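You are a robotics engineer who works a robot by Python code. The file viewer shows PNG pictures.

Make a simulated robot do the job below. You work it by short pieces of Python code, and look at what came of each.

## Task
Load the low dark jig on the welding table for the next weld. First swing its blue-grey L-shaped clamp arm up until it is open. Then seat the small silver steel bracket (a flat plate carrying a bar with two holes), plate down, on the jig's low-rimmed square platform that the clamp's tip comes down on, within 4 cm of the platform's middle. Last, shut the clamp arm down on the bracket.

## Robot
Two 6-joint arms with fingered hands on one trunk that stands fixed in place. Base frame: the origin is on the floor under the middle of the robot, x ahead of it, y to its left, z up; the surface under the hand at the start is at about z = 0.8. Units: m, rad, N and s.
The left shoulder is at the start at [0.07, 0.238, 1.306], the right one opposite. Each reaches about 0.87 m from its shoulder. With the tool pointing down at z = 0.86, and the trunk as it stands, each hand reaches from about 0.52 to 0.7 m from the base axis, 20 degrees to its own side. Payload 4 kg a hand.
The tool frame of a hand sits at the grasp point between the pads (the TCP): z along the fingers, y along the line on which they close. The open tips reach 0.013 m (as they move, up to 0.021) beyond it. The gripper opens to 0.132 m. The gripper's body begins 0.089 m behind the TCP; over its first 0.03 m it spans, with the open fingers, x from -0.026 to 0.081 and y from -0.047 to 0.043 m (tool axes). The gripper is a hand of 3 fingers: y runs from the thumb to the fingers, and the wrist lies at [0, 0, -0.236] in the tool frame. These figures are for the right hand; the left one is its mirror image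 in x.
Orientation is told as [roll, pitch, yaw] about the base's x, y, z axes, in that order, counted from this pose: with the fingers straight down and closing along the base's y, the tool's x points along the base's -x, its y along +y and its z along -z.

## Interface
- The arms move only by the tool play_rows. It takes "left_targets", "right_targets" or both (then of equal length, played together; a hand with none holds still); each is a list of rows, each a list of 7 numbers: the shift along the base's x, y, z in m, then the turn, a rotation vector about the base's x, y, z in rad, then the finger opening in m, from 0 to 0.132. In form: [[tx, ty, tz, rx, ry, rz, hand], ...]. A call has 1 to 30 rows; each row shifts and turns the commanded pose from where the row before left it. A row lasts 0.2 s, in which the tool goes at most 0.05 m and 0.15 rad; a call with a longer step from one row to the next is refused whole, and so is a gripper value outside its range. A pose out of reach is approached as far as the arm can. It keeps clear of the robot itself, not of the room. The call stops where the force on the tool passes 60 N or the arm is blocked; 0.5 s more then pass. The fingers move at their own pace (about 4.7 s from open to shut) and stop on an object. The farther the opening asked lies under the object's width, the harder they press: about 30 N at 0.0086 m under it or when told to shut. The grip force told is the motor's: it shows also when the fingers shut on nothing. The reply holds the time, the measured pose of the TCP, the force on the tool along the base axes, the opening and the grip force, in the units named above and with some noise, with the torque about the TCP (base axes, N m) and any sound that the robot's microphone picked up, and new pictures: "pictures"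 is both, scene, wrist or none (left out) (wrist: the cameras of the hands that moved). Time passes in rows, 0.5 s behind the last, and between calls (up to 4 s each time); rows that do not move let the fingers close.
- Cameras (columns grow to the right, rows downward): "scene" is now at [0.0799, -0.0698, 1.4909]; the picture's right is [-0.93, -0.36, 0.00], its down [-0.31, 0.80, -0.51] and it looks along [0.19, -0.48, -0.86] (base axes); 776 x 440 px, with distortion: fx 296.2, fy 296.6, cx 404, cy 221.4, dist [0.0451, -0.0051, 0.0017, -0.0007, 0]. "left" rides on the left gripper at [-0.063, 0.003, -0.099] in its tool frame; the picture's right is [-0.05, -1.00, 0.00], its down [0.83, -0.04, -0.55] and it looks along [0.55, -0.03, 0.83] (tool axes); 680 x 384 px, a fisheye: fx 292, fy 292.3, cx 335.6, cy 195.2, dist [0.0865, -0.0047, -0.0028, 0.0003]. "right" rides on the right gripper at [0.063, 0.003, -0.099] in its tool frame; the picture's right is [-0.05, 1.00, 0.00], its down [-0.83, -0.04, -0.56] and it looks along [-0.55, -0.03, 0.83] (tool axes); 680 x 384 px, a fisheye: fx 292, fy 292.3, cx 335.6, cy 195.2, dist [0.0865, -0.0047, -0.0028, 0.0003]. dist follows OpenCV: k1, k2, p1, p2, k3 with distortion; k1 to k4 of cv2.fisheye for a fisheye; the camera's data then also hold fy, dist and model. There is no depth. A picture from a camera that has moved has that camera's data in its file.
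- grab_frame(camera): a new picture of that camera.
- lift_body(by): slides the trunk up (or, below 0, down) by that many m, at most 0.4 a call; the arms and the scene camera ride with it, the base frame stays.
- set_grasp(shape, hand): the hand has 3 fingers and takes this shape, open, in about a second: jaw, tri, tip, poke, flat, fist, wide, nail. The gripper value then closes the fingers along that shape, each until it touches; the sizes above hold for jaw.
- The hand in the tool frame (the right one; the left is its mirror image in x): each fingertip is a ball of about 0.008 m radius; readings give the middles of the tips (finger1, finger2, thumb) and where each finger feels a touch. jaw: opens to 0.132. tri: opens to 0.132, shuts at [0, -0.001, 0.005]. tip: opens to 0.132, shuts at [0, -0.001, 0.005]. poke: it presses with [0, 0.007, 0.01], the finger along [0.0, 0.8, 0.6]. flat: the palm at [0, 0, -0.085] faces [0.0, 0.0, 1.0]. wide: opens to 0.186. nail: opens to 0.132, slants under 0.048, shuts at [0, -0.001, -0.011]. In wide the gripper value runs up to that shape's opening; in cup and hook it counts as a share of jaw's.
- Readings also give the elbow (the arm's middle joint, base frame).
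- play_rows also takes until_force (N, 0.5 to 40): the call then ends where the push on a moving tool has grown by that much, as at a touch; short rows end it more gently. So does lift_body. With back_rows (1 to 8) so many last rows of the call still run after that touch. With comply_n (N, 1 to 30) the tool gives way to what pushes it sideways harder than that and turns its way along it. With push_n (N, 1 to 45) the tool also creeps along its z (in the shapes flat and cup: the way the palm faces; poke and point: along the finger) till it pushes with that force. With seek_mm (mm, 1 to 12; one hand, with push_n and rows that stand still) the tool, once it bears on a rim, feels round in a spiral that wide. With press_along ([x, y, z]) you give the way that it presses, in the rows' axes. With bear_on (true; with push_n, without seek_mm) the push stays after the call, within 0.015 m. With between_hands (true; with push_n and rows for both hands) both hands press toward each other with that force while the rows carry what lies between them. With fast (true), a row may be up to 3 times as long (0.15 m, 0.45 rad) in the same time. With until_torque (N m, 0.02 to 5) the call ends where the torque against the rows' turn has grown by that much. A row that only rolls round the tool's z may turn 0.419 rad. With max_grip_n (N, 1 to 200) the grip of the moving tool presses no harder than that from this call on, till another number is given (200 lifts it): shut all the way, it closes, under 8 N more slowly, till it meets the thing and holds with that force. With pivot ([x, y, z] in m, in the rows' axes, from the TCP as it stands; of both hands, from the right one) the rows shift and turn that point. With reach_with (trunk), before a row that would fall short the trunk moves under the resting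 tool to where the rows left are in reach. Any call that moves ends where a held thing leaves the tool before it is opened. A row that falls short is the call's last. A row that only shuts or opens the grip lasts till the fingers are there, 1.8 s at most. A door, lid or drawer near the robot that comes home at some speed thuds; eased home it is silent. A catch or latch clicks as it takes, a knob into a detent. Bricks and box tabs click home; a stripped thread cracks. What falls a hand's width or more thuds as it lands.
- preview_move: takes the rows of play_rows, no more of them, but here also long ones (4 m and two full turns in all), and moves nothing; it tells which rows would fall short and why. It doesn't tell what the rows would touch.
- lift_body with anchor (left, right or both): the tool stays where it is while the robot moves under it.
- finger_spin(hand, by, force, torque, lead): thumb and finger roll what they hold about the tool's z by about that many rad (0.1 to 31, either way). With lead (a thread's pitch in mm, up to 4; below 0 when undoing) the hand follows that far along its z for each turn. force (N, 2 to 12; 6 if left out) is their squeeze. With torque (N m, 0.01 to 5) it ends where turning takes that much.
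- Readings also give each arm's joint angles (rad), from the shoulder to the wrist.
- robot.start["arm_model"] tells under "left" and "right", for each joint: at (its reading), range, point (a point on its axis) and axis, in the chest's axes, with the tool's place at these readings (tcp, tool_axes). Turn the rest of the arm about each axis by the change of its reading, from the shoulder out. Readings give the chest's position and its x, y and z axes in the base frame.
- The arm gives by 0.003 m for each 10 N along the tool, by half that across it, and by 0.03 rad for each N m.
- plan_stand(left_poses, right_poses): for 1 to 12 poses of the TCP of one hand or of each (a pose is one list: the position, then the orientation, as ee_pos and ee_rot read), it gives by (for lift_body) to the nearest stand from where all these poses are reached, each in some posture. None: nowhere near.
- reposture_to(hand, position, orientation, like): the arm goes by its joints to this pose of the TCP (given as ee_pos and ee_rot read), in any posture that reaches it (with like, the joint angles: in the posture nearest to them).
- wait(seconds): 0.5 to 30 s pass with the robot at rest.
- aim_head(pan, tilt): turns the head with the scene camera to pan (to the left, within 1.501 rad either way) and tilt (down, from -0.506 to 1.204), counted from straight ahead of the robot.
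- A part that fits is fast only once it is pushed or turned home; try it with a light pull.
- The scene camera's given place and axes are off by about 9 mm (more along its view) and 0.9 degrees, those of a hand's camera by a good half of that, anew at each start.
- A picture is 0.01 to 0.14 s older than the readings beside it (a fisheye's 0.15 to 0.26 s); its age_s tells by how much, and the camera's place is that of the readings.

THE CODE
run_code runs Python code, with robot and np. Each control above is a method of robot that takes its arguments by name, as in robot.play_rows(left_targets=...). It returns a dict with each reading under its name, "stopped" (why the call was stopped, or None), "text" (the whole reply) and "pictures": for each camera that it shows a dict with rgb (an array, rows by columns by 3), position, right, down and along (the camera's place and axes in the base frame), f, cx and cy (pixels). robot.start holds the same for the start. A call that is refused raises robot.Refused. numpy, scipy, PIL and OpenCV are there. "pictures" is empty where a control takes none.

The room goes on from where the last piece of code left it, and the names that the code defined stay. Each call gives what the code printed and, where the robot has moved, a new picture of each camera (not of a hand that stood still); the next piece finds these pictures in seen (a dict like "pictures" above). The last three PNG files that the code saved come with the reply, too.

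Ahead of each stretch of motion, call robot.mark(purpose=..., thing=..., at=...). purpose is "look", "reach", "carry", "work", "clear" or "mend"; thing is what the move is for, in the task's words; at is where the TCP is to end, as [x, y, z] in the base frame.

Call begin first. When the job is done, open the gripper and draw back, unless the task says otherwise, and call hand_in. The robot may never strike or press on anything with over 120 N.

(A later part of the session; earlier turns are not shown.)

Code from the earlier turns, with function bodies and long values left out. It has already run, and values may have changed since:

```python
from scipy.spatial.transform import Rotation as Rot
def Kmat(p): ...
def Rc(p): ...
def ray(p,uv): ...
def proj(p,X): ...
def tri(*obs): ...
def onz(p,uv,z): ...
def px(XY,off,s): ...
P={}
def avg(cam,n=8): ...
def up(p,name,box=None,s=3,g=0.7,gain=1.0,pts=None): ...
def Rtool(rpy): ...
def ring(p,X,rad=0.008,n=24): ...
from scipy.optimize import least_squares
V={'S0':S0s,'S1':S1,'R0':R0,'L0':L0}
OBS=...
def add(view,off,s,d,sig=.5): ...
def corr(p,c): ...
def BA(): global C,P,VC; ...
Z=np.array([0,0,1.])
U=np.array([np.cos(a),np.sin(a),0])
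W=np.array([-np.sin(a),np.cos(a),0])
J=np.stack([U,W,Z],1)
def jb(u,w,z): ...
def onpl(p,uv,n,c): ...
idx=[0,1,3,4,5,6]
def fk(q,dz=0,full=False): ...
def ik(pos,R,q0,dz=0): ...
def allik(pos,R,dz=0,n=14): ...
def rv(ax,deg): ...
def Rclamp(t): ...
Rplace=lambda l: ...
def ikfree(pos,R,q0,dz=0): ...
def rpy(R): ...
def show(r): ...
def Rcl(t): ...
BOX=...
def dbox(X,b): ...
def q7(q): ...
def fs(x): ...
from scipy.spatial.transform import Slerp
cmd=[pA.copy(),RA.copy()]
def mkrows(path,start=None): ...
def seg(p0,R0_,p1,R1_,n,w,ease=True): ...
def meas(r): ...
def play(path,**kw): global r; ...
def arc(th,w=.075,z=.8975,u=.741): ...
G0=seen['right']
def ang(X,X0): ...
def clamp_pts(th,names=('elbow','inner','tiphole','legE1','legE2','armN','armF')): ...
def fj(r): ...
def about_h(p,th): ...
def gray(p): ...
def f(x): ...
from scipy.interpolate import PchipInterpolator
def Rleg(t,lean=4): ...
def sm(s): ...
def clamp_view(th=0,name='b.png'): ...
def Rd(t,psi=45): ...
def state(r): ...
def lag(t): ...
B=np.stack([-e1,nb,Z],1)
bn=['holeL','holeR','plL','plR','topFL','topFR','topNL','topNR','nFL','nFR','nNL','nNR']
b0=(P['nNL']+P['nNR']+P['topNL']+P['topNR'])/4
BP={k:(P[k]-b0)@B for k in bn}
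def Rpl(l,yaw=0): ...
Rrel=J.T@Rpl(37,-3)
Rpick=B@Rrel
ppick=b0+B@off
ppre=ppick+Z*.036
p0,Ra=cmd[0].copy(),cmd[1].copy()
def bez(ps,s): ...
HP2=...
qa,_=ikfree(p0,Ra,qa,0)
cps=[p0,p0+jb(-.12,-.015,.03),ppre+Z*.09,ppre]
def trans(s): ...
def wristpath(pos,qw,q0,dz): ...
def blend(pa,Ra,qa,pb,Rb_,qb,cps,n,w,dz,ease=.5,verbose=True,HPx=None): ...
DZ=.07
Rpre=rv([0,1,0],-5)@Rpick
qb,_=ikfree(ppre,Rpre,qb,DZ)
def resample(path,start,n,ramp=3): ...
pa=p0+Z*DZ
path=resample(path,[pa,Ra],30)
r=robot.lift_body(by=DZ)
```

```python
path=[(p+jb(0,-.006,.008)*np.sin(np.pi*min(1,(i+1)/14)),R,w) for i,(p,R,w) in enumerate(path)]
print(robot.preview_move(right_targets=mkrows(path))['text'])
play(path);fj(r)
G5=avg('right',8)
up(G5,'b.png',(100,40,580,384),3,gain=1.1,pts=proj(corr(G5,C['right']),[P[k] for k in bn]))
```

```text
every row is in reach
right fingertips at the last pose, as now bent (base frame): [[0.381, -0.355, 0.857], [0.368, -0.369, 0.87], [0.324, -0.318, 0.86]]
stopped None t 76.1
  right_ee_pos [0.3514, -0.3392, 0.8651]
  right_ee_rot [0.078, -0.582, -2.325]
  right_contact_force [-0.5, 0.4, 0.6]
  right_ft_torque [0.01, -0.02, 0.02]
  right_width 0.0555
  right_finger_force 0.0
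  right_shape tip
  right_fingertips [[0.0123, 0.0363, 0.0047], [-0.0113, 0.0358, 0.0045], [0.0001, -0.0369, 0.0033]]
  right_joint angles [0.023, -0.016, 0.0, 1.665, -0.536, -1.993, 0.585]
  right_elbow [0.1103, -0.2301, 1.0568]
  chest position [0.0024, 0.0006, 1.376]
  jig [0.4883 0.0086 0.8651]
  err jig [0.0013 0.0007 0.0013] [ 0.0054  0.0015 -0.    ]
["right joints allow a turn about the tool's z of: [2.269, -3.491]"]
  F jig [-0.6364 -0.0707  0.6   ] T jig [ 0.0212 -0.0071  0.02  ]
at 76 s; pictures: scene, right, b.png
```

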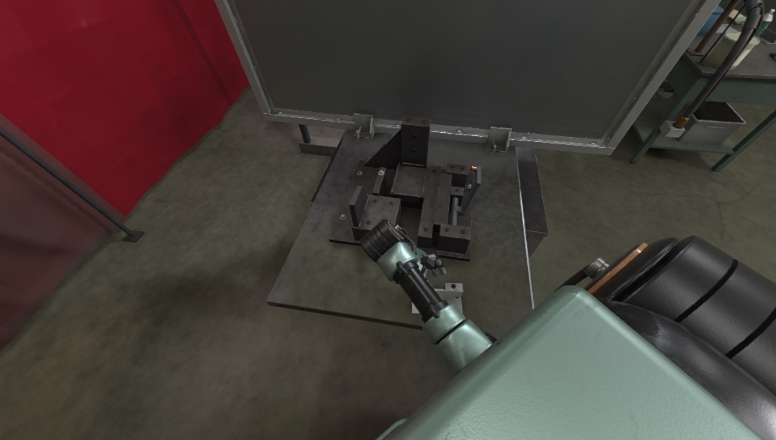

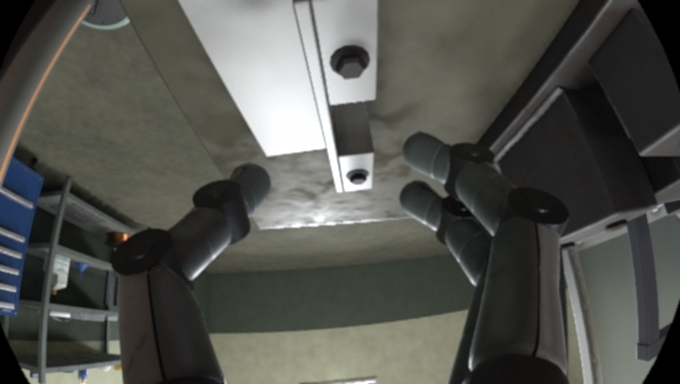

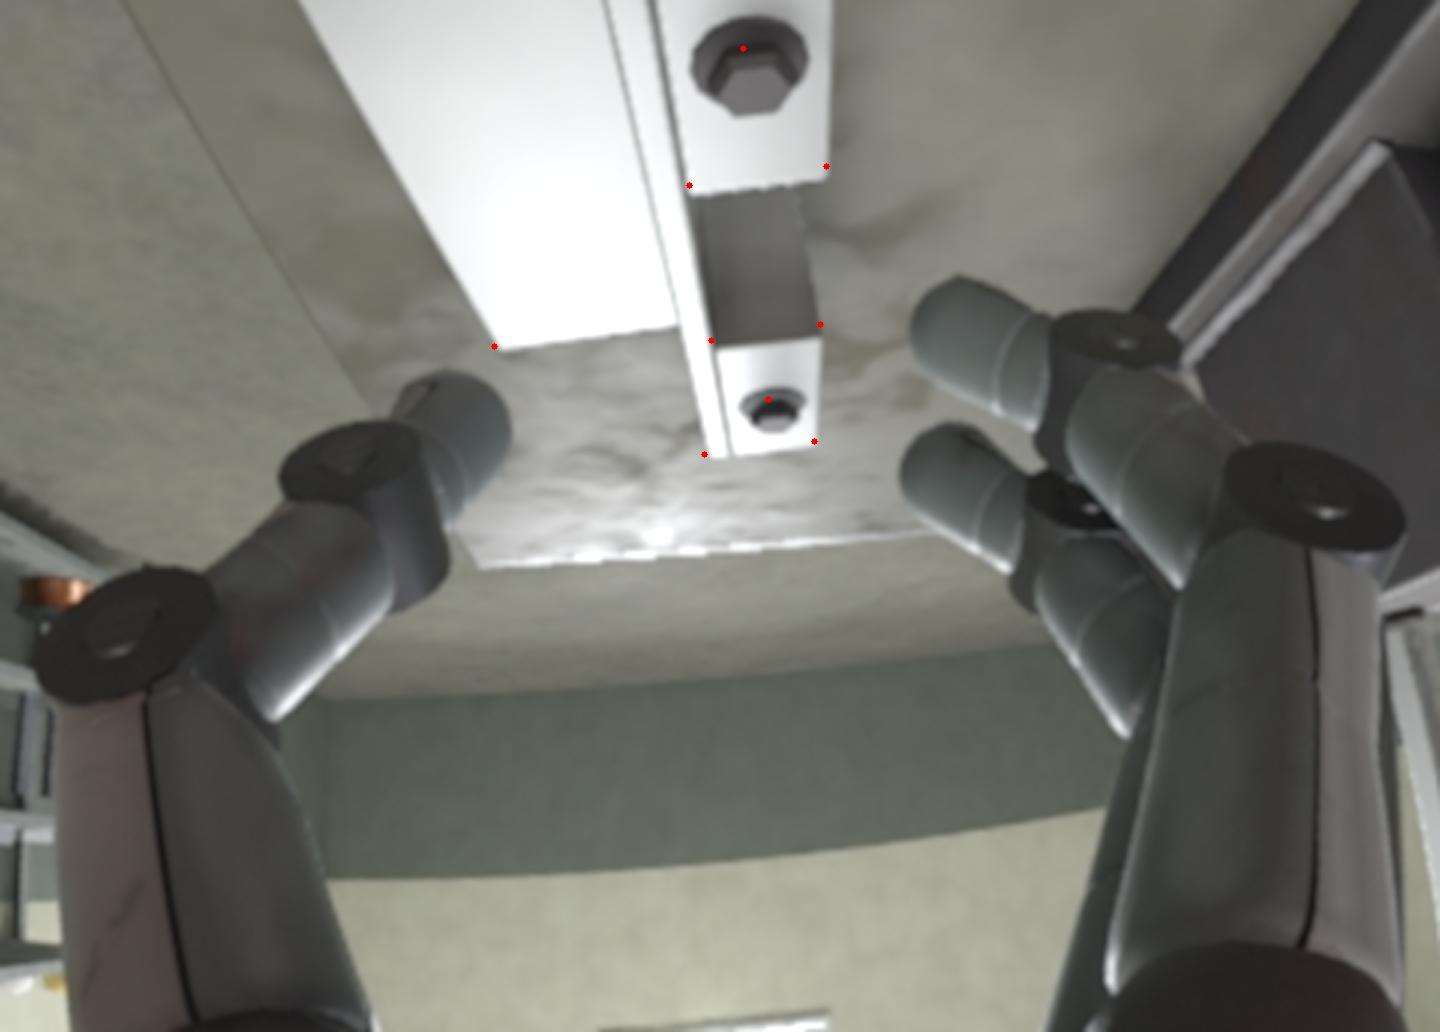

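```python
V['R5']=G5
add('R5',(100,40),3,dict(nNL=(694,196),nFL=(828,181),nNR=(718,347),nFR=(821,337),topFR=(816,446),topNR=(709,458),plR=(500,350)),.7)
BA()
def bracket_frame():
    global B,b0,BP
    e1=(P['topFL']-P['topFR'])+(P['topNL']-P['topNR'])+(P['plL']-P['plR']);e1[2]=0;e1/=np.linalg.norm(e1)
    nb=np.cross(e1,Z);B=np.stack([-e1,nb,Z],1)
    b0=(P['nNL']+P['nNR']+P['topNL']+P['topNR'])/4;print(np.degrees(np.arctan2(nb[1],nb[0])),b0)
    BP={k:(P[k]-b0)@B for k in bn}
    for k in bn: print(k,BP[k])
bracket_frame()
Rpick=B@Rrel;off=np.array([-.0014,0,-.0100])+np.array([(BP['nNL'][0]+BP['nNR'][0]+BP['nFL'][0]+BP['nFR'][0])/4,0,0]);ppick=b0+B@off;print(off,ppick)
cmd[0]=cmd[0]+(meas(r)[0]-cmd[0])*.7
path=seg(*cmd,ppick,Rpick,7,.053);path+=[path[-1]]
play(path);fj(r)
G6=avg('right',8)
p,R=meas(r);tp=p+np.array(r['right_fingertips'])@R.T;print((tp-b0)@B)
c6=corr(G6,C['right'])
up(G6,'b.png',(160,0,520,300),4,gain=1.1,pts=np.vstack([proj(c6,[P[k] for k in bn])]+[ring(c6,t) for t in tp]))
```

```text
cost 65.11589034313192 302 {'scene': array([ 0.0112, -0.0042,  0.0172, -0.0009,  0.0065, -0.0013]), 'right': array([-0.0006,  0.0019, -0.0008,  0.0033,  0.0046, -0.006 ]), 'left': array([-0.0011, -0.0004,  0.005 ,  0.0005, -0.0081, -0.0011])}
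  big R0 inner [ 0.461  -1.0959]
-37.41605096380929 [ 0.3491 -0.3404  0.8388]
holeL [-0.0423  0.0113  0.0012]
holeR [0.0417 0.0112 0.0011]
plL [-0.066  -0.0508 -0.0345]
plR [ 0.066  -0.0505 -0.0348]
topFL [-0.0662  0.0211 -0.    ]
topFR [ 0.0668  0.0207 -0.0003]
topNL [-0.0656 -0.0029 -0.0003]
topNR [ 0.0657 -0.0029  0.0001]
nFL [-0.0196  0.0208 -0.0001]
nFR [ 0.0198  0.0208 -0.0001]
nNL [-0.0197  0.003   0.    ]
nNR [0.0196 0.0028 0.0001]
[-0.0014  0.     -0.01  ] [ 0.3499 -0.3393  0.8288]
stopped None t 78.0
  right_ee_pos [0.35, -0.3385, 0.8291]
  right_ee_rot [0.011, -0.637, -2.287]
  right_contact_force [-0.1, 0.2, -0.3]
  right_ft_torque [-0.04, 0.0, 0.01]
  right_width 0.053
  right_finger_force 0.0
  right_shape tip
  right_fingertips [[0.0121, 0.035, 0.0044], [-0.0122, 0.035, 0.005], [0.0006, -0.0345, 0.0041]]
  right_joint angles [0.073, -0.017, 0.0, 1.471, -0.525, -1.939, 0.623]
  right_elbow [0.122, -0.2298, 1.0588]
  chest position [0.0023, 0.0007, 1.376]
  jig [0.4868 0.0081 0.8291]
  err jig [-0.0005  0.0006  0.0003] [ 0.0094 -0.0081 -0.0042]
["right joints allow a turn about the tool's z of: [2.269, -3.491]"]
  F jig [-0.2121  0.0707 -0.3   ] T jig [-0.0283 -0.0283  0.01  ]
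[[-0.0072  0.035  -0.0201]
 [ 0.0127  0.0338 -0.0062]
 [-0.0021 -0.035  -0.0137]]
at 78 s; pictures: scene, right, b.png
```

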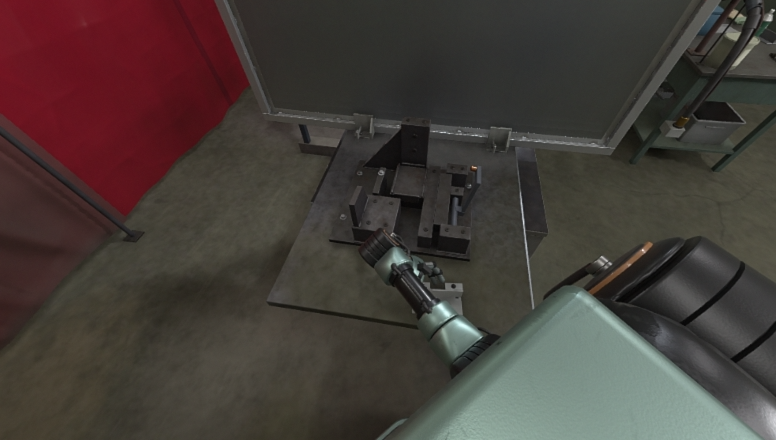

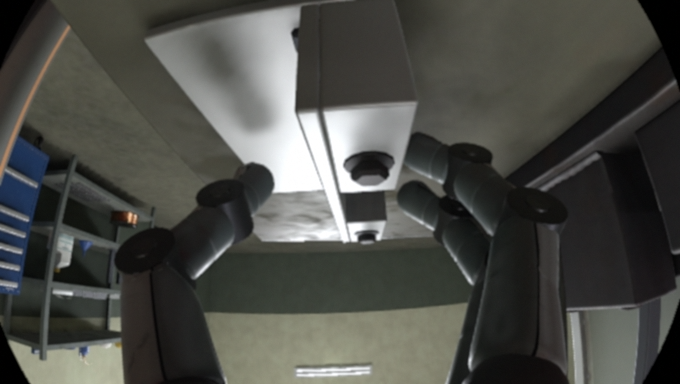

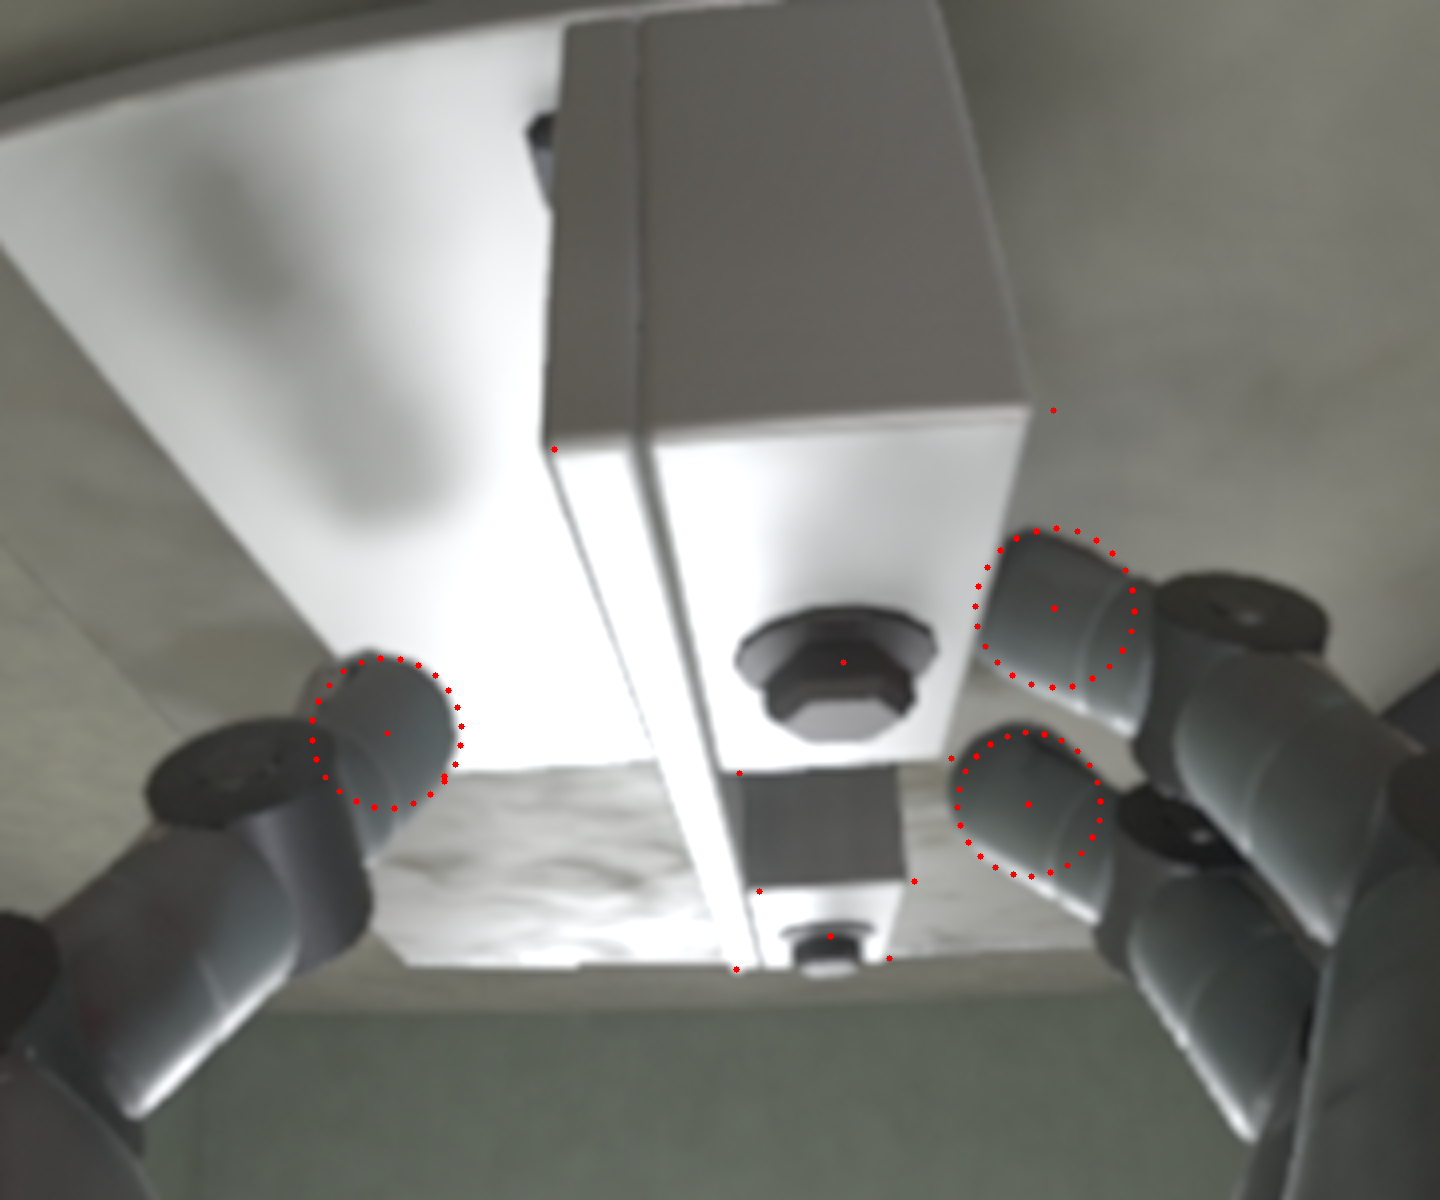

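```python
ppick2=ppick+B@np.array([-.0005,-.0003,-.0005])
path=[(ppick2,Rpick,.04),(ppick2,Rpick,0.),(ppick2,Rpick,0.),(ppick2,Rpick,0.),(ppick2,Rpick,0.)]
play(path);fj(r)
def brk_view(T=None,name='b.png',box=(120,0,560,320),s=3):
    G=avg('right',6);c=corr(G,C['right'])
    pts=[P[k] for k in bn] if T is None else [T[0]+T[1]@BP[k] for k in bn]
    up(G,name,box,s,gain=1.1,pts=proj(c,pts));return G
p,R=meas(r);print((p+np.array(r['right_fingertips'])@R.T-b0)@B)
G7=brk_view()
```

```text
stopped None t 81.4
  right_ee_pos [0.3493, -0.3377, 0.8269]
  right_ee_rot [0.007, -0.641, -2.283]
  right_contact_force [-0.7, 0.6, 0.5]
  right_mean force [-0.68, -0.4, -0.02]
  right_ft_torque [-0.07, -0.04, 0.01]
  right_width 0.0089
  right_finger_force 21.2
  right_shape tip
  right_fingertips [[0.012, 0.0096, 0.0033], [-0.0119, 0.0244, 0.0046], [0.0002, -0.0071, 0.0033]]
  right_touch [[0.0108, 0.0033, 0.0034], [-0.0151, 0.0227, 0.0123], [0.0, -0.0014, 0.0034]]
  right_joint angles [0.077, -0.019, 0.0, 1.459, -0.532, -1.937, 0.625]
  right_elbow [0.1284, -0.2309, 1.0605]
  chest position [0.0024, 0.0003, 1.376]
  jig [0.4858 0.0082 0.8269]
  err jig [-0.0012  0.0002 -0.0014] [ 0.0052 -0.0052 -0.0026]
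["right joints allow a turn about the tool's z of: [2.269, -3.491]"]
  F jig [-0.198  -0.7637 -0.02  ] T jig [-0.0212 -0.0778  0.01  ]
[[-0.0094  0.0086 -0.0217]
 [ 0.0113  0.0222 -0.0083]
 [-0.0008 -0.0086 -0.0147]]
at 81 s; pictures: scene, right, b.png
```

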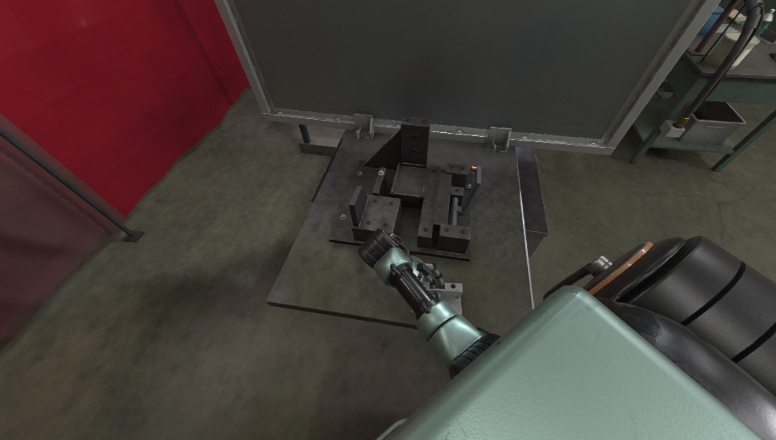

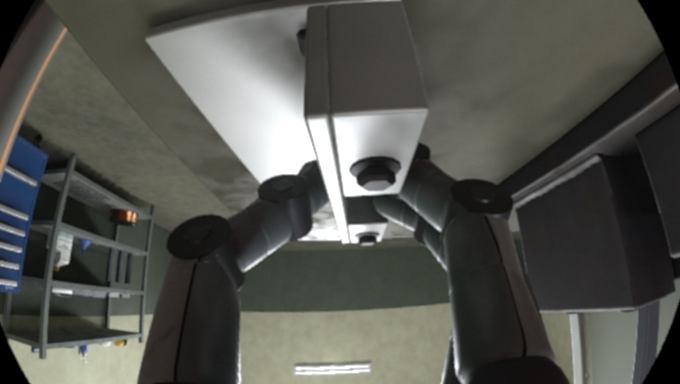

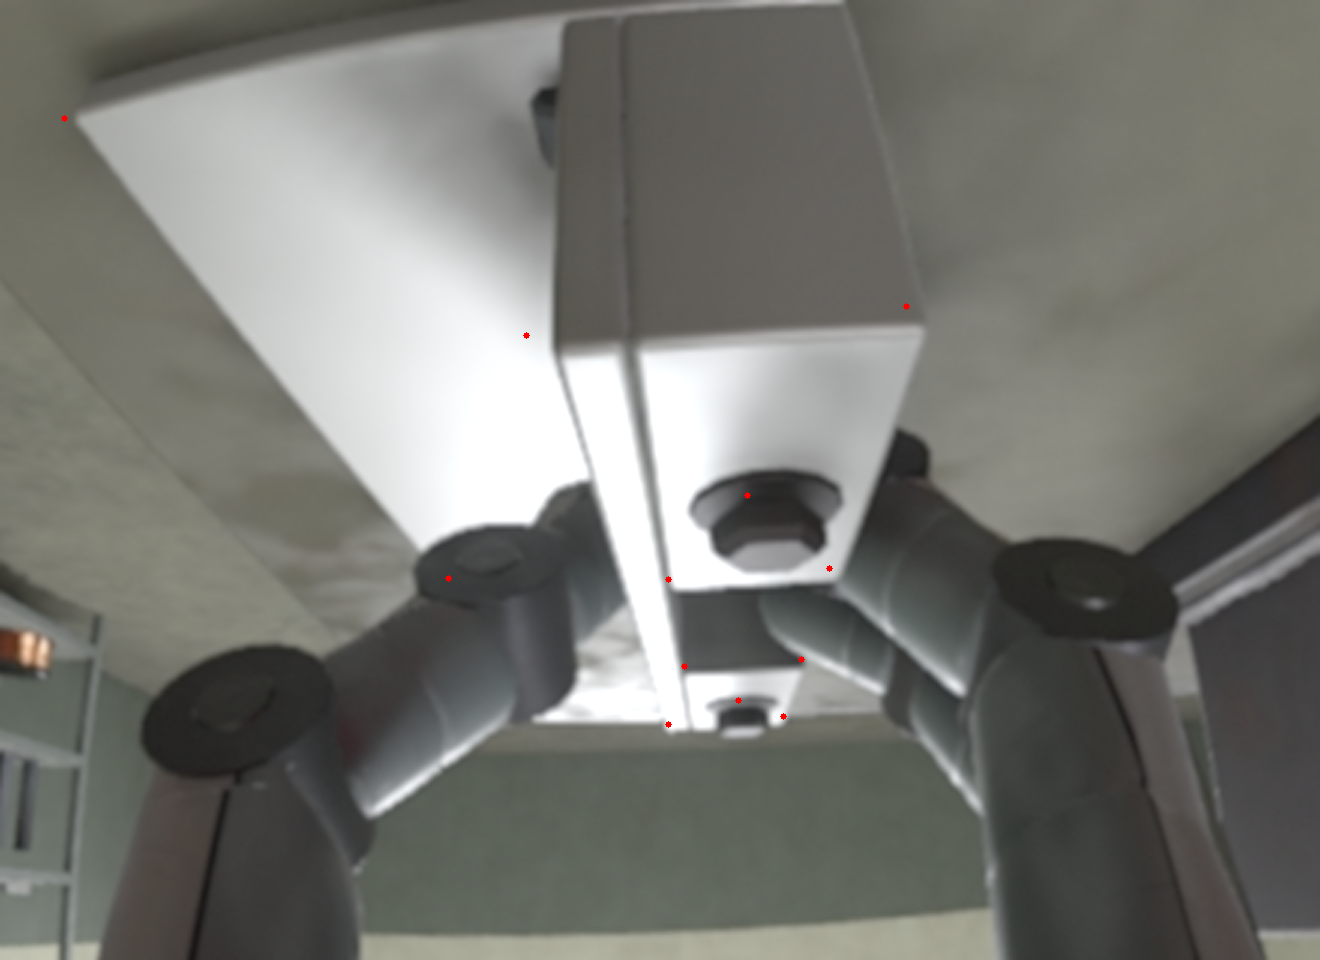

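```python
pplace_nom=jb(.845,.145,.895)
robot.mark(purpose="carry",thing="bracket",at=pplace_nom.tolist())
path=[(ppick2,Rpick,0.)]*3+seg(ppick2,Rpick,ppick2+Z*.016,Rpick,5,0.);path+=[path[-1]]*2
play(path);fj(r)
p,R=meas(r)
G8=brk_view((b0+Z*.016,B))
```

```text
stopped None t 83.5
  right_ee_pos [0.3512, -0.3385, 0.8443]
  right_ee_rot [0.005, -0.644, -2.281]
  right_contact_force [-0.6, 0.5, -6.5]
  right_mean force [-0.24, 0.18, -5.78]
  right_ft_torque [-0.01, 0.03, 0.01]
  right_width 0.0084
  right_finger_force 30.1
  right_shape tip
  right_fingertips [[0.0124, 0.009, 0.0049], [-0.0119, 0.0244, 0.0046], [0.0002, -0.0071, 0.0033]]
  right_touch [[0.0112, 0.0028, 0.0043], [-0.016, 0.0232, 0.0135], [0.0001, -0.0013, 0.0039]]
  right_joint angles [0.075, -0.021, 0.0, 1.515, -0.543, -1.984, 0.595]
  right_elbow [0.1231, -0.2329, 1.0615]
  chest position [0.0035, 0.0015, 1.3759]
  jig [0.4877 0.009  0.8443]
  err jig [ 0.0007  0.001  -0.    ] [ 0.0021 -0.0038 -0.0018]
["right joints allow a turn about the tool's z of: [2.269, -3.491]"]
  F jig [-0.297  -0.0424 -5.78  ] T jig [-0.0283  0.0141  0.01  ]
at 84 s; pictures: scene, right, b.png
```

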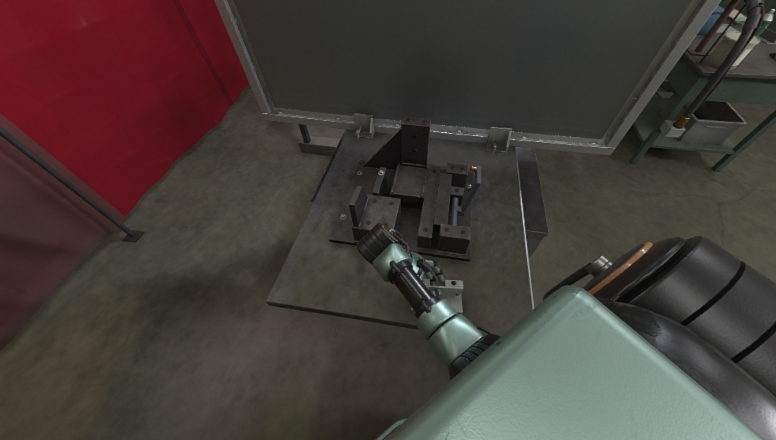

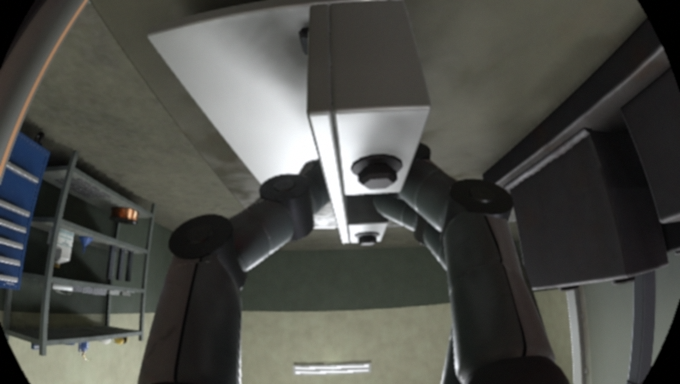

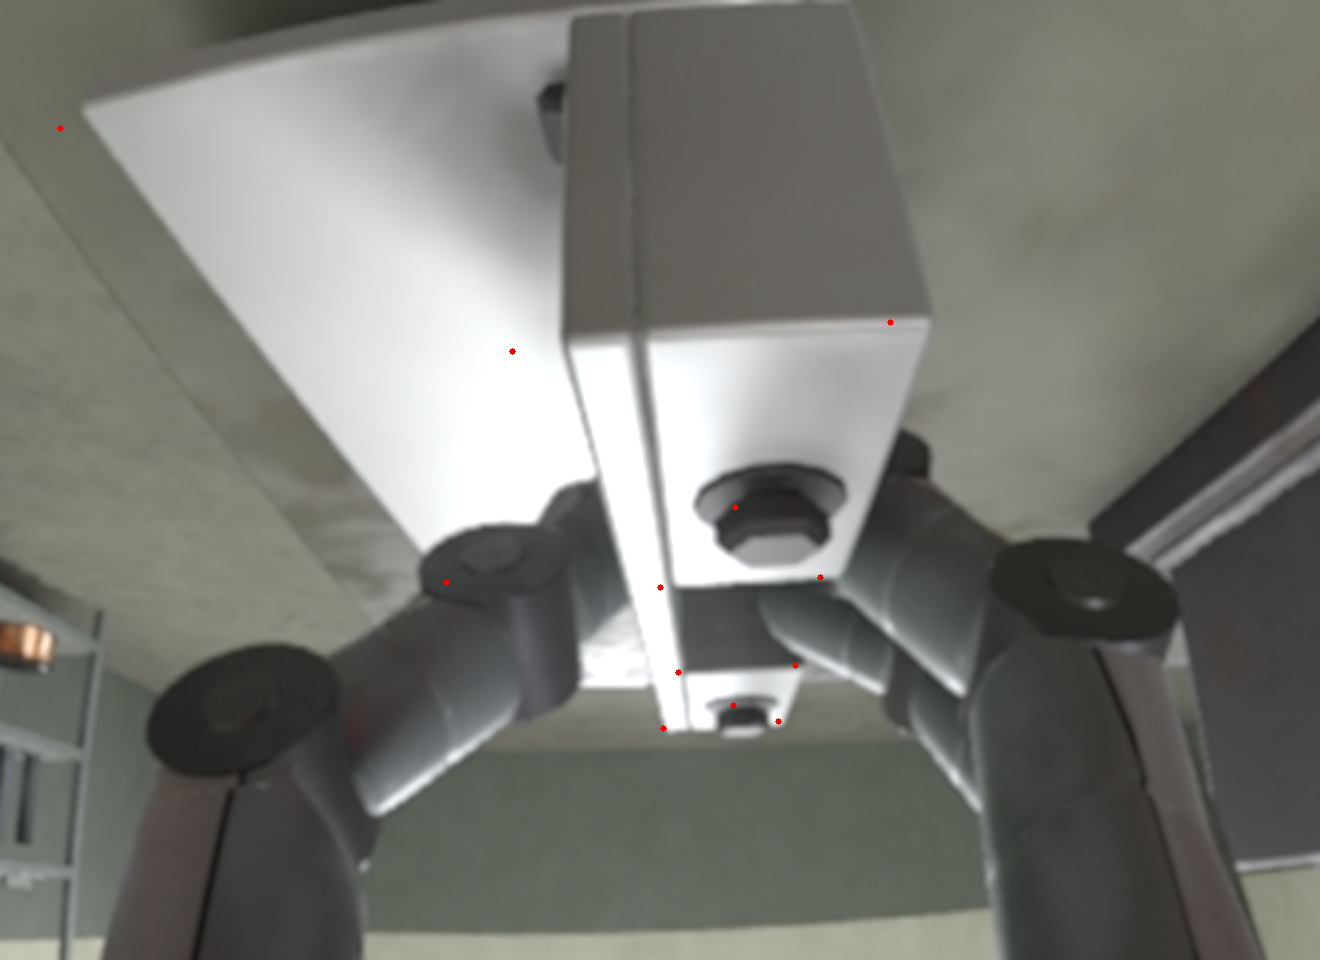

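```python
V['R6']=G6
add('R6',(160,0),4,dict(topNL=(547,449),topFL=(1031,410),nNL=(730,771),nFL=(944,757),nNR=(752,890),nFR=(906,880),topNR=(729,970),topFR=(883,958)),.8)
OBS.append(('R6','plL',(145.3,39.5),.8))
BA();bracket_frame()
def pnp(G,d,off,s,T0):
    c=corr(G,C['right']);ks=list(d);uv=np.array([px(d[k],off,s) for k in ks]);X=np.array([BP[k] for k in ks])
    def f(x): return (proj(c,T0[0]+x[:3]+X@(Rot.from_rotvec(x[3:]).as_matrix()@T0[1]).T)-uv).ravel()
    o=least_squares(f,np.zeros(6),x_scale=.01);print('rms',np.sqrt(np.mean(o.fun**2)),o.x)
    return T0[0]+o.x[:3],Rot.from_rotvec(o.x[3:]).as_matrix()@T0[1]
d8=dict(plL=(82,108),topNL=(565,343),topFL=(932,322),nNL=(678,586),nFL=(838,580),nNR=(688,672),nFR=(801,668),topNR=(667,732),topFR=(784,722))
Tb=pnp(G8,d8,(120,0),3,(b0+Z*.016,B))
p,R=meas(r);bt=R.T@(Tb[0]-p);bR=R.T@Tb[1];print(bt,bR)
def tool_for(bp,bRw): 
    R=bRw@bR.T;return bp-R@bt,R
bgoal=jb(.846,.146,.869+.0385)
pP,RP=tool_for(bgoal,J);print(pP@J,ikfree(pP,RP,[.8,.3,.8,0,-1.2,-1],DZ))
corn=np.array([[x,y,z] for x in(-.066,0,.066) for y,z in((-.051,-.039),(.021,-.039),(.021,.004))])
HP3=np.vstack([np.array([[x,y,z] for x in(-.024,.024) for y,z in((.055,-.04),(-.055,-.04),(.047,-.1),(-.047,-.1))]+[[.085,y,z] for y in(-.02,.02) for z in(-.085,-.125)]),bt+corn@bR.T])
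pH=pP+jb(-.004,0,.030)
qa=np.array(r['right_joint angles'])[idx]
path=blend(cmd[0],cmd[1],qa,pH,RP,[.8,.3,.8,0,-1.2,-1],[cmd[0]+jb(0,.02,.14),jb(.62,.12,.975),pH+jb(-.02,0,.035)],30,0.,DZ,ease=0,HPx=HP3)
for p,R,w in path[2::3]:
    X=p+HP3@R.T;print(round(np.degrees(np.arccos((R@bR)[2,2])),1),round(X[:,2].min(),3),round(float(dbox(X,BOX['plate'])),3))
```

```text
cost 67.49523663739123 320 {'scene': array([ 0.0113, -0.0041,  0.0166, -0.0008,  0.0066, -0.0018]), 'right': array([-0.0007,  0.0019, -0.0009,  0.0036,  0.0052, -0.0067]), 'left': array([-0.0012, -0.0005,  0.0049,  0.0005, -0.0084, -0.001 ])}
  big R0 inner [ 0.4508 -1.0895]
-37.4305373264366 [ 0.3488 -0.3404  0.8387]
holeL [-0.0424  0.0113  0.0011]
holeR [0.0417 0.0113 0.0011]
plL [-0.0661 -0.0506 -0.0348]
plR [ 0.0662 -0.0506 -0.0349]
topFL [-0.0662  0.0208 -0.0001]
topFR [ 0.0668  0.0208 -0.0003]
topNL [-0.0657 -0.0028 -0.0003]
topNR [ 0.0658 -0.0029  0.0002]
nFL [-0.0196  0.0209 -0.0001]
nFR [ 0.0198  0.0208 -0.0001]
nNL [-0.0198  0.003  -0.    ]
nNR [0.0196 0.0028 0.    ]
rms 0.5813543781311271 [ 0.0019 -0.0009  0.0004 -0.0042  0.0022 -0.0205]
[-0.0085  0.0015 -0.0071] [[-0.802   0.0286 -0.5967]
 [ 0.0335  0.9994  0.003 ]
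 [ 0.5964 -0.0176 -0.8025]]
[0.8434 0.1446 0.8967] (array([ 0.7597,  0.2616,  0.6057, -0.2552, -0.8875, -0.7725]), np.float64(1.4483142751622152e-08))
3 [0.4947 0.0198 0.8919] [-0.08 -0.02  1.9  -0.51 -1.89  0.45] 0.0 [0.192, 0.061, 0.043, 0.389] 0.087 0.015
6 [0.5165 0.0371 0.9249] [-0.12 -0.01  2.04 -0.48 -1.79  0.31] 0.0 [0.159, 0.028, 0.068, 0.365] 0.07 0.014
9 [0.5502 0.0573 0.9461] [-0.09  0.03  2.06 -0.44 -1.7   0.17] 0.0 [0.123, 0.008, 0.088, 0.316] 0.065 0.015
12 [0.593  0.0781 0.958 ] [-0.02  0.08  1.99 -0.41 -1.6   0.03] 0.0 [0.094, 0.0, 0.104, 0.263] 0.062 0.017
15 [0.642  0.0977 0.9628] [ 0.08  0.13  1.86 -0.38 -1.5  -0.11] 0.0 [0.069, 0.009, 0.115, 0.209] 0.057 0.018
18 [0.6935 0.1147 0.9622] [ 0.2   0.18  1.69 -0.34 -1.41 -0.25] 0.0 [0.066, 0.013, 0.119, 0.156] 0.051 0.018
21 [0.7436 0.1282 0.9576] [ 0.33  0.22  1.47 -0.31 -1.31 -0.39] 0.0 [0.082, 0.01, 0.116, 0.106] 0.046 0.017
24 [0.7879 0.1376 0.9498] [ 0.47  0.24  1.24 -0.28 -1.22 -0.53] 0.0 [0.095, 0.006, 0.112, 0.063] 0.043 0.014
27 [0.8216 0.143  0.9395] [ 0.61  0.26  0.99 -0.25 -1.12 -0.67] 0.0 [0.102, 0.001, 0.107, 0.032] 0.041 0.011
30 [0.8394 0.1446 0.9267] [ 0.7   0.27  0.81 -0.21 -1.03 -0.81] 0.0 [0.106, 0.0, 0.098, 0.017] 0.043 0.006
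14.7 0.843 0.17
21.8 0.868 0.167
24.4 0.888 0.139
23.9 0.904 0.109
21.3 0.915 0.083
17.5 0.919 0.066
13.1 0.916 0.053
8.4 0.912 0.042
3.7 0.907 0.052
0.0 0.898 0.053
at 84 s; pictures: none, as the robot has not moved
```

```python
pa,Ra=cmd[0].copy(),cmd[1].copy();d=Rot.from_matrix(RP@Ra.T).as_rotvec()
cps=[pa,pa+jb(0,.02,.17),jb(.62,.11,.99),pH+jb(-.02,0,.05),pH]
beta=PchipInterpolator([0,.1,.25,.42,.7,1],[0,13,20,17,3,0])
q=qa;path=[];ok=True
for i in range(1,31):
    s=i/30;p=bez(cps,s);R=rv([0,1,0],-float(beta(s)))@Rot.from_rotvec(d*min(1,s/.85)).as_matrix()@Ra
    q,e=ikfree(p,R,q,DZ);X=p+HP3@R.T;path.append((p,R,0.));ok&=q[4]>-1.995
    if i%2==0: print(i,p@J,np.round(q,2),[round(float(dbox(X,BOX[k])),3) for k in('clamp','jig','plate','upright')])
path=resample(path,[pa,Ra],26,ramp=4)
t=robot.preview_move(right_targets=mkrows(path))['text'];print(t,ok)
if ok and t.startswith('every row'):
    play(path+[path[-1]]*2);fj(r)
    p,R=meas(r);G9=avg('right',8);c9=corr(G9,C['right'])
    up(G9,'b.png',(80,0,600,320),3,gain=1.4,pts=proj(c9,[p+R@(bt+bR@BP[k]) for k in bn]+[P[k] for k in('rimF_R','rimF_L','rimFoot','sideL','sideR','p1','p2','bar2','f1','f2','h3','far')]))
```

```text
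2 [0.4905 0.0148 0.8847] [-0.04 -0.07  1.8  -0.63 -1.92  0.47] [0.197, 0.067, 0.165, 0.393]
4 [0.5005 0.0243 0.9161] [-0.09 -0.11  1.94 -0.71 -1.84  0.35] [0.18, 0.05, 0.17, 0.387]
6 [0.5165 0.0356 0.9398] [-0.1  -0.14  2.01 -0.75 -1.76  0.24] [0.157, 0.028, 0.165, 0.366]
8 [0.5378 0.0481 0.957 ] [-0.07 -0.14  2.02 -0.76 -1.71  0.13] [0.132, 0.027, 0.148, 0.335]
10 [0.5636 0.0613 0.9687] [-0.01 -0.1   1.99 -0.74 -1.68  0.03] [0.109, 0.029, 0.129, 0.301]
12 [0.593  0.0746 0.9759] [ 0.05 -0.05  1.93 -0.69 -1.66 -0.06] [0.092, 0.029, 0.11, 0.265]
14 [0.6252 0.0877 0.9792] [ 0.12  0.01  1.85 -0.63 -1.63 -0.16] [0.08, 0.033, 0.093, 0.228]
16 [0.6591 0.1    0.9795] [ 0.21  0.07  1.74 -0.56 -1.6  -0.27] [0.053, 0.037, 0.081, 0.192]
18 [0.6935 0.1112 0.9772] [ 0.3   0.12  1.61 -0.48 -1.56 -0.38] [0.055, 0.035, 0.066, 0.158]
20 [0.7273 0.1211 0.9729] [ 0.38  0.17  1.48 -0.4  -1.49 -0.5 ] [0.069, 0.034, 0.058, 0.124]
22 [0.7593 0.1295 0.9667] [ 0.45  0.21  1.36 -0.32 -1.39 -0.6 ] [0.085, 0.029, 0.05, 0.093]
24 [0.7879 0.1361 0.959 ] [ 0.51  0.25  1.23 -0.24 -1.28 -0.72] [0.096, 0.023, 0.045, 0.066]
26 [0.8119 0.1408 0.9498] [ 0.57  0.28  1.1  -0.19 -1.18 -0.81] [0.101, 0.015, 0.048, 0.044]
28 [0.8296 0.1437 0.9391] [ 0.65  0.28  0.94 -0.2  -1.1  -0.82] [0.105, 0.005, 0.055, 0.027]
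30 [0.8394 0.1446 0.9267] [ 0.7   0.27  0.81 -0.21 -1.03 -0.81] [0.106, 0.0, 0.053, 0.017]
every row is in reach
right fingertips at the last pose, as now bent (base frame): [[0.698, -0.479, 0.917], [0.722, -0.483, 0.931], [0.693, -0.497, 0.924]] True
stopped None t 90.0
  right_ee_pos [0.6964, -0.4897, 0.9277]
  right_ee_rot [0.009, -0.636, -0.823]
  right_contact_force [-0.3, 0.2, -5.8]
  right_mean force [0.03, -0.04, -6.14]
  right_ft_torque [0.0, 0.02, -0.01]
  right_width 0.0083
  right_finger_force 29.9
  right_shape tip
  right_fingertips [[0.0116, 0.0088, 0.0028], [-0.0119, 0.0244, 0.0046], [0.0002, -0.0071, 0.0033]]
  right_touch [[0.0115, 0.0028, 0.0037], [-0.0164, 0.0232, 0.0127], [0.0001, -0.0005, 0.0041]]
  right_joint angles [0.677, 0.278, 0.0, 0.857, -0.199, -1.049, -0.815]
  right_elbow [0.2852, -0.3232, 1.1548]
  chest position [0.0039, 0.0003, 1.3752]
  jig [0.8387 0.1462 0.9277]
  err jig [-0.0007  0.0016  0.001 ] [0.0044 0.0032 0.0012]
["right joints allow a turn about the tool's z of: [3.84, -2.094]"]
  F jig [ 0.0495 -0.0071 -6.14  ] T jig [-0.0141  0.0141 -0.01  ]
at 90 s; pictures: scene, right, b.png
```

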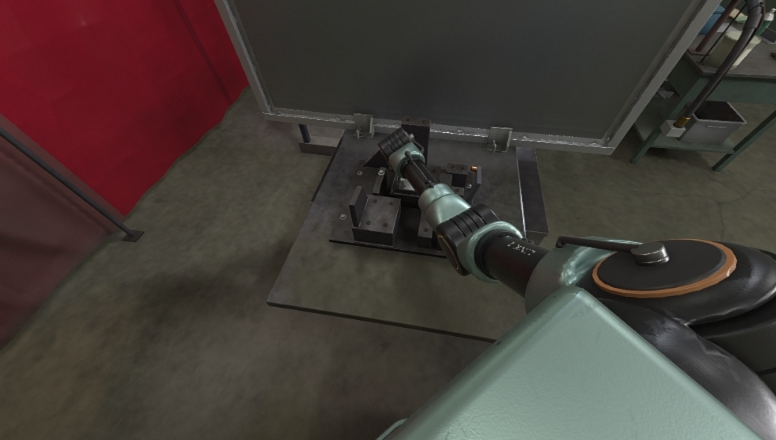

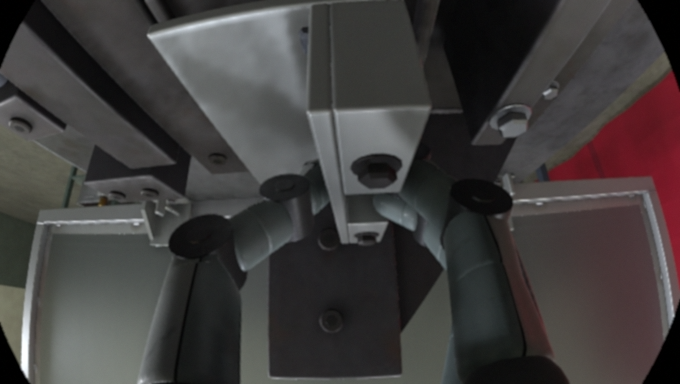

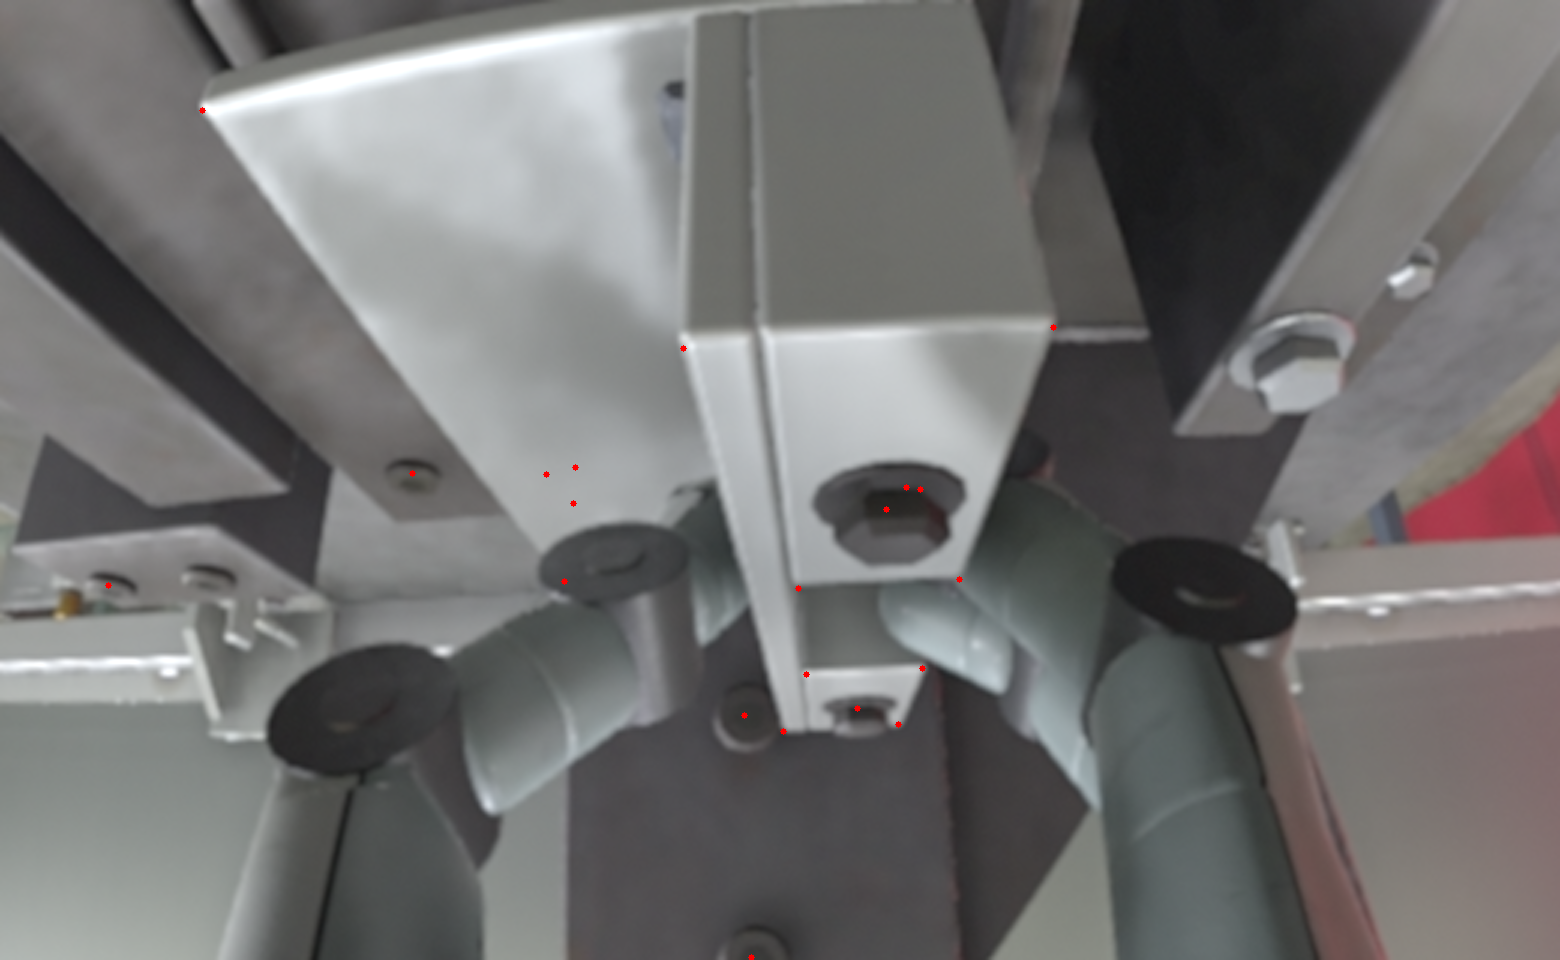

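```python
def line_fit(obs,ax):
    A=[];b=[]
    for c,uv in obs:
        o,d=ray(c,uv);n=np.cross(d,ax);n/=np.linalg.norm(n);A.append(n);b.append(n@o)
    X=np.linalg.lstsq(np.array(A+[ax]),np.array(b+[0]),rcond=None)[0];return X@J,np.array(A)@X-b
cg=corr(G0,C['right'])
nin=[(VC['R1'],px((168,50),(270,0),6)),(VC['R2'],px((503,50),(280,0),4)),(VC['R3'],px((700,501),(80,0),3)),(VC['R3'],px((860,506),(80,0),3)),(cg,px((913,40),(120,50),3)),(VC['R0'],px((890,935),(240,120),8))]
nout=[(VC['R1'],px((122,50),(270,0),6)),(VC['R2'],px((452,50),(280,0),4)),(VC['R3'],px((700,475),(80,0),3)),(VC['R3'],px((860,488),(80,0),3)),(cg,px((873,40),(120,50),3)),(VC['R0'],px((900,915),(240,120),8)),(VC['S1'],px((240,590),(380,125),11))]
print(line_fit(nin,W),line_fit(nout,W))
for z in(.873,.878): print([round(onz(c,uv,z)@U,4) for c,uv in nin])
for k in('rimFoot','rimF_R','rimF_L','sideL','tiphole'): print(k,P[k]@J)
for xy in((700,899),(950,911),(1025,765),(655,600),(652,880)): print(onz(VC['R3'],px(xy,(80,0),3),P['rimFoot'][2])@J)
p,R=meas(r);print((p+(bt+corn@bR.T)@R.T)@J)
```

```text
(array([ 0.7753, -0.    ,  0.8772]), array([ 0.0003, -0.0001, -0.0006,  0.0009, -0.0003, -0.0002])) (array([ 0.7695, -0.    ,  0.8789]), array([ 0.0003,  0.0001, -0.0002,  0.    , -0.0005,  0.0003,  0.    ]))
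[np.float64(0.7756), np.float64(0.7765), np.float64(0.7788), np.float64(0.7769), np.float64(0.7769), np.float64(0.7781)]
[np.float64(0.775), np.float64(0.7753), np.float64(0.7756), np.float64(0.7738), np.float64(0.7754), np.float64(0.7751)]
rimFoot [0.9158 0.0956 0.87  ]
rimF_R [0.9196 0.0947 0.878 ]
rimF_L [0.9163 0.1755 0.8805]
sideL [0.7751 0.0894 0.8757]
tiphole [0.7899 0.1109 0.9018]
[0.9156 0.1036 0.87  ]
[0.9157 0.178  0.87  ]
[0.8483 0.1807 0.87  ]
[0.8053 0.0898 0.87  ]
[0.9075 0.0896 0.87  ]
[[0.7752 0.0966 0.8995]
 [0.7752 0.1686 0.8998]
 [0.7753 0.1684 0.9428]
 [0.8412 0.0967 0.8993]
 [0.8412 0.1687 0.8996]
 [0.8413 0.1685 0.9426]
 [0.9072 0.0968 0.899 ]
 [0.9072 0.1688 0.8994]
 [0.9073 0.1686 0.9424]]
at 90 s; pictures: none, as the robot has not moved
```

```python
pa,Ra=cmd[0].copy(),cmd[1].copy()
pend=pa+jb(.0043,0,-.036)
robot.mark(purpose="carry",thing="bracket",at=(pend+Z*.007).tolist())
zs=[.002,.005,.009,.013,.017,.020,.023,.0255,.0275,.029,.0305,.032,.0335,.035,.0365]
path=[(pa+jb(.0043*min(1,z/.012),0,-z),Ra,0.) for z in zs]
play(path,until_force=8);fj(r)
p,R=meas(r);print((p+(bt+corn@bR.T)@R.T)@J)
G9=avg('right',8);c9=corr(G9,C['right'])
up(G9,'b.png',(80,0,600,320),3,gain=1.4,pts=proj(c9,[p+R@(bt+bR@BP[k]) for k in bn]+[P[k] for k in('sideL','sideR','p1','bar2','f1','f2','h3','far')]))
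```

```text
stopped stopped in row 13 (right hand): the force on the tool changed by as much as was asked; the commanded pose now lies on the row's line, as far along as the tool got t 93.2
  right_ee_pos [0.6987, -0.4923, 0.9007]
  right_ee_rot [0.01, -0.639, -0.823]
  right_contact_force [0.3, 0.8, -3.5]
  right_ft_torque [-0.04, -0.01, -0.01]
  right_width 0.0084
  right_finger_force 30.5
  right_shape tip
  right_fingertips [[0.0116, 0.0088, 0.0028], [-0.0119, 0.0244, 0.0046], [0.0002, -0.0071, 0.0033]]
  right_touch [[0.0111, 0.0028, 0.0043], [-0.0161, 0.0227, 0.0125], [-0.0002, 0.0, 0.0038]]
  right_joint angles [0.726, 0.267, 0.0, 0.686, -0.232, -0.927, -0.787]
  right_elbow [0.2979, -0.3192, 1.1638]
  chest position [0.0046, 0.0003, 1.3757]
  jig [0.8422 0.1459 0.9007]
  err jig [-0.0016  0.0014  0.0105] [0.0051 0.0002 0.0018]
["right joints allow a turn about the tool's z of: [3.665, -2.094]", "stopped in row 13 (right hand): the force on the tool changed by as much as was asked; the commanded pose now lies on the row's line, as far along as the tool got"]
  F jig [-0.3536  0.7778 -3.5   ] T jig [-0.0212 -0.0354 -0.01  ]
[[0.7788 0.0964 0.8722]
 [0.7787 0.1684 0.8726]
 [0.7787 0.1682 0.9156]
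 [0.8448 0.0965 0.8722]
 [0.8447 0.1685 0.8726]
 [0.8447 0.1683 0.9156]
 [0.9108 0.0966 0.8722]
 [0.9107 0.1686 0.8726]
 [0.9107 0.1684 0.9156]]
at 93 s; pictures: scene, right, b.png
```

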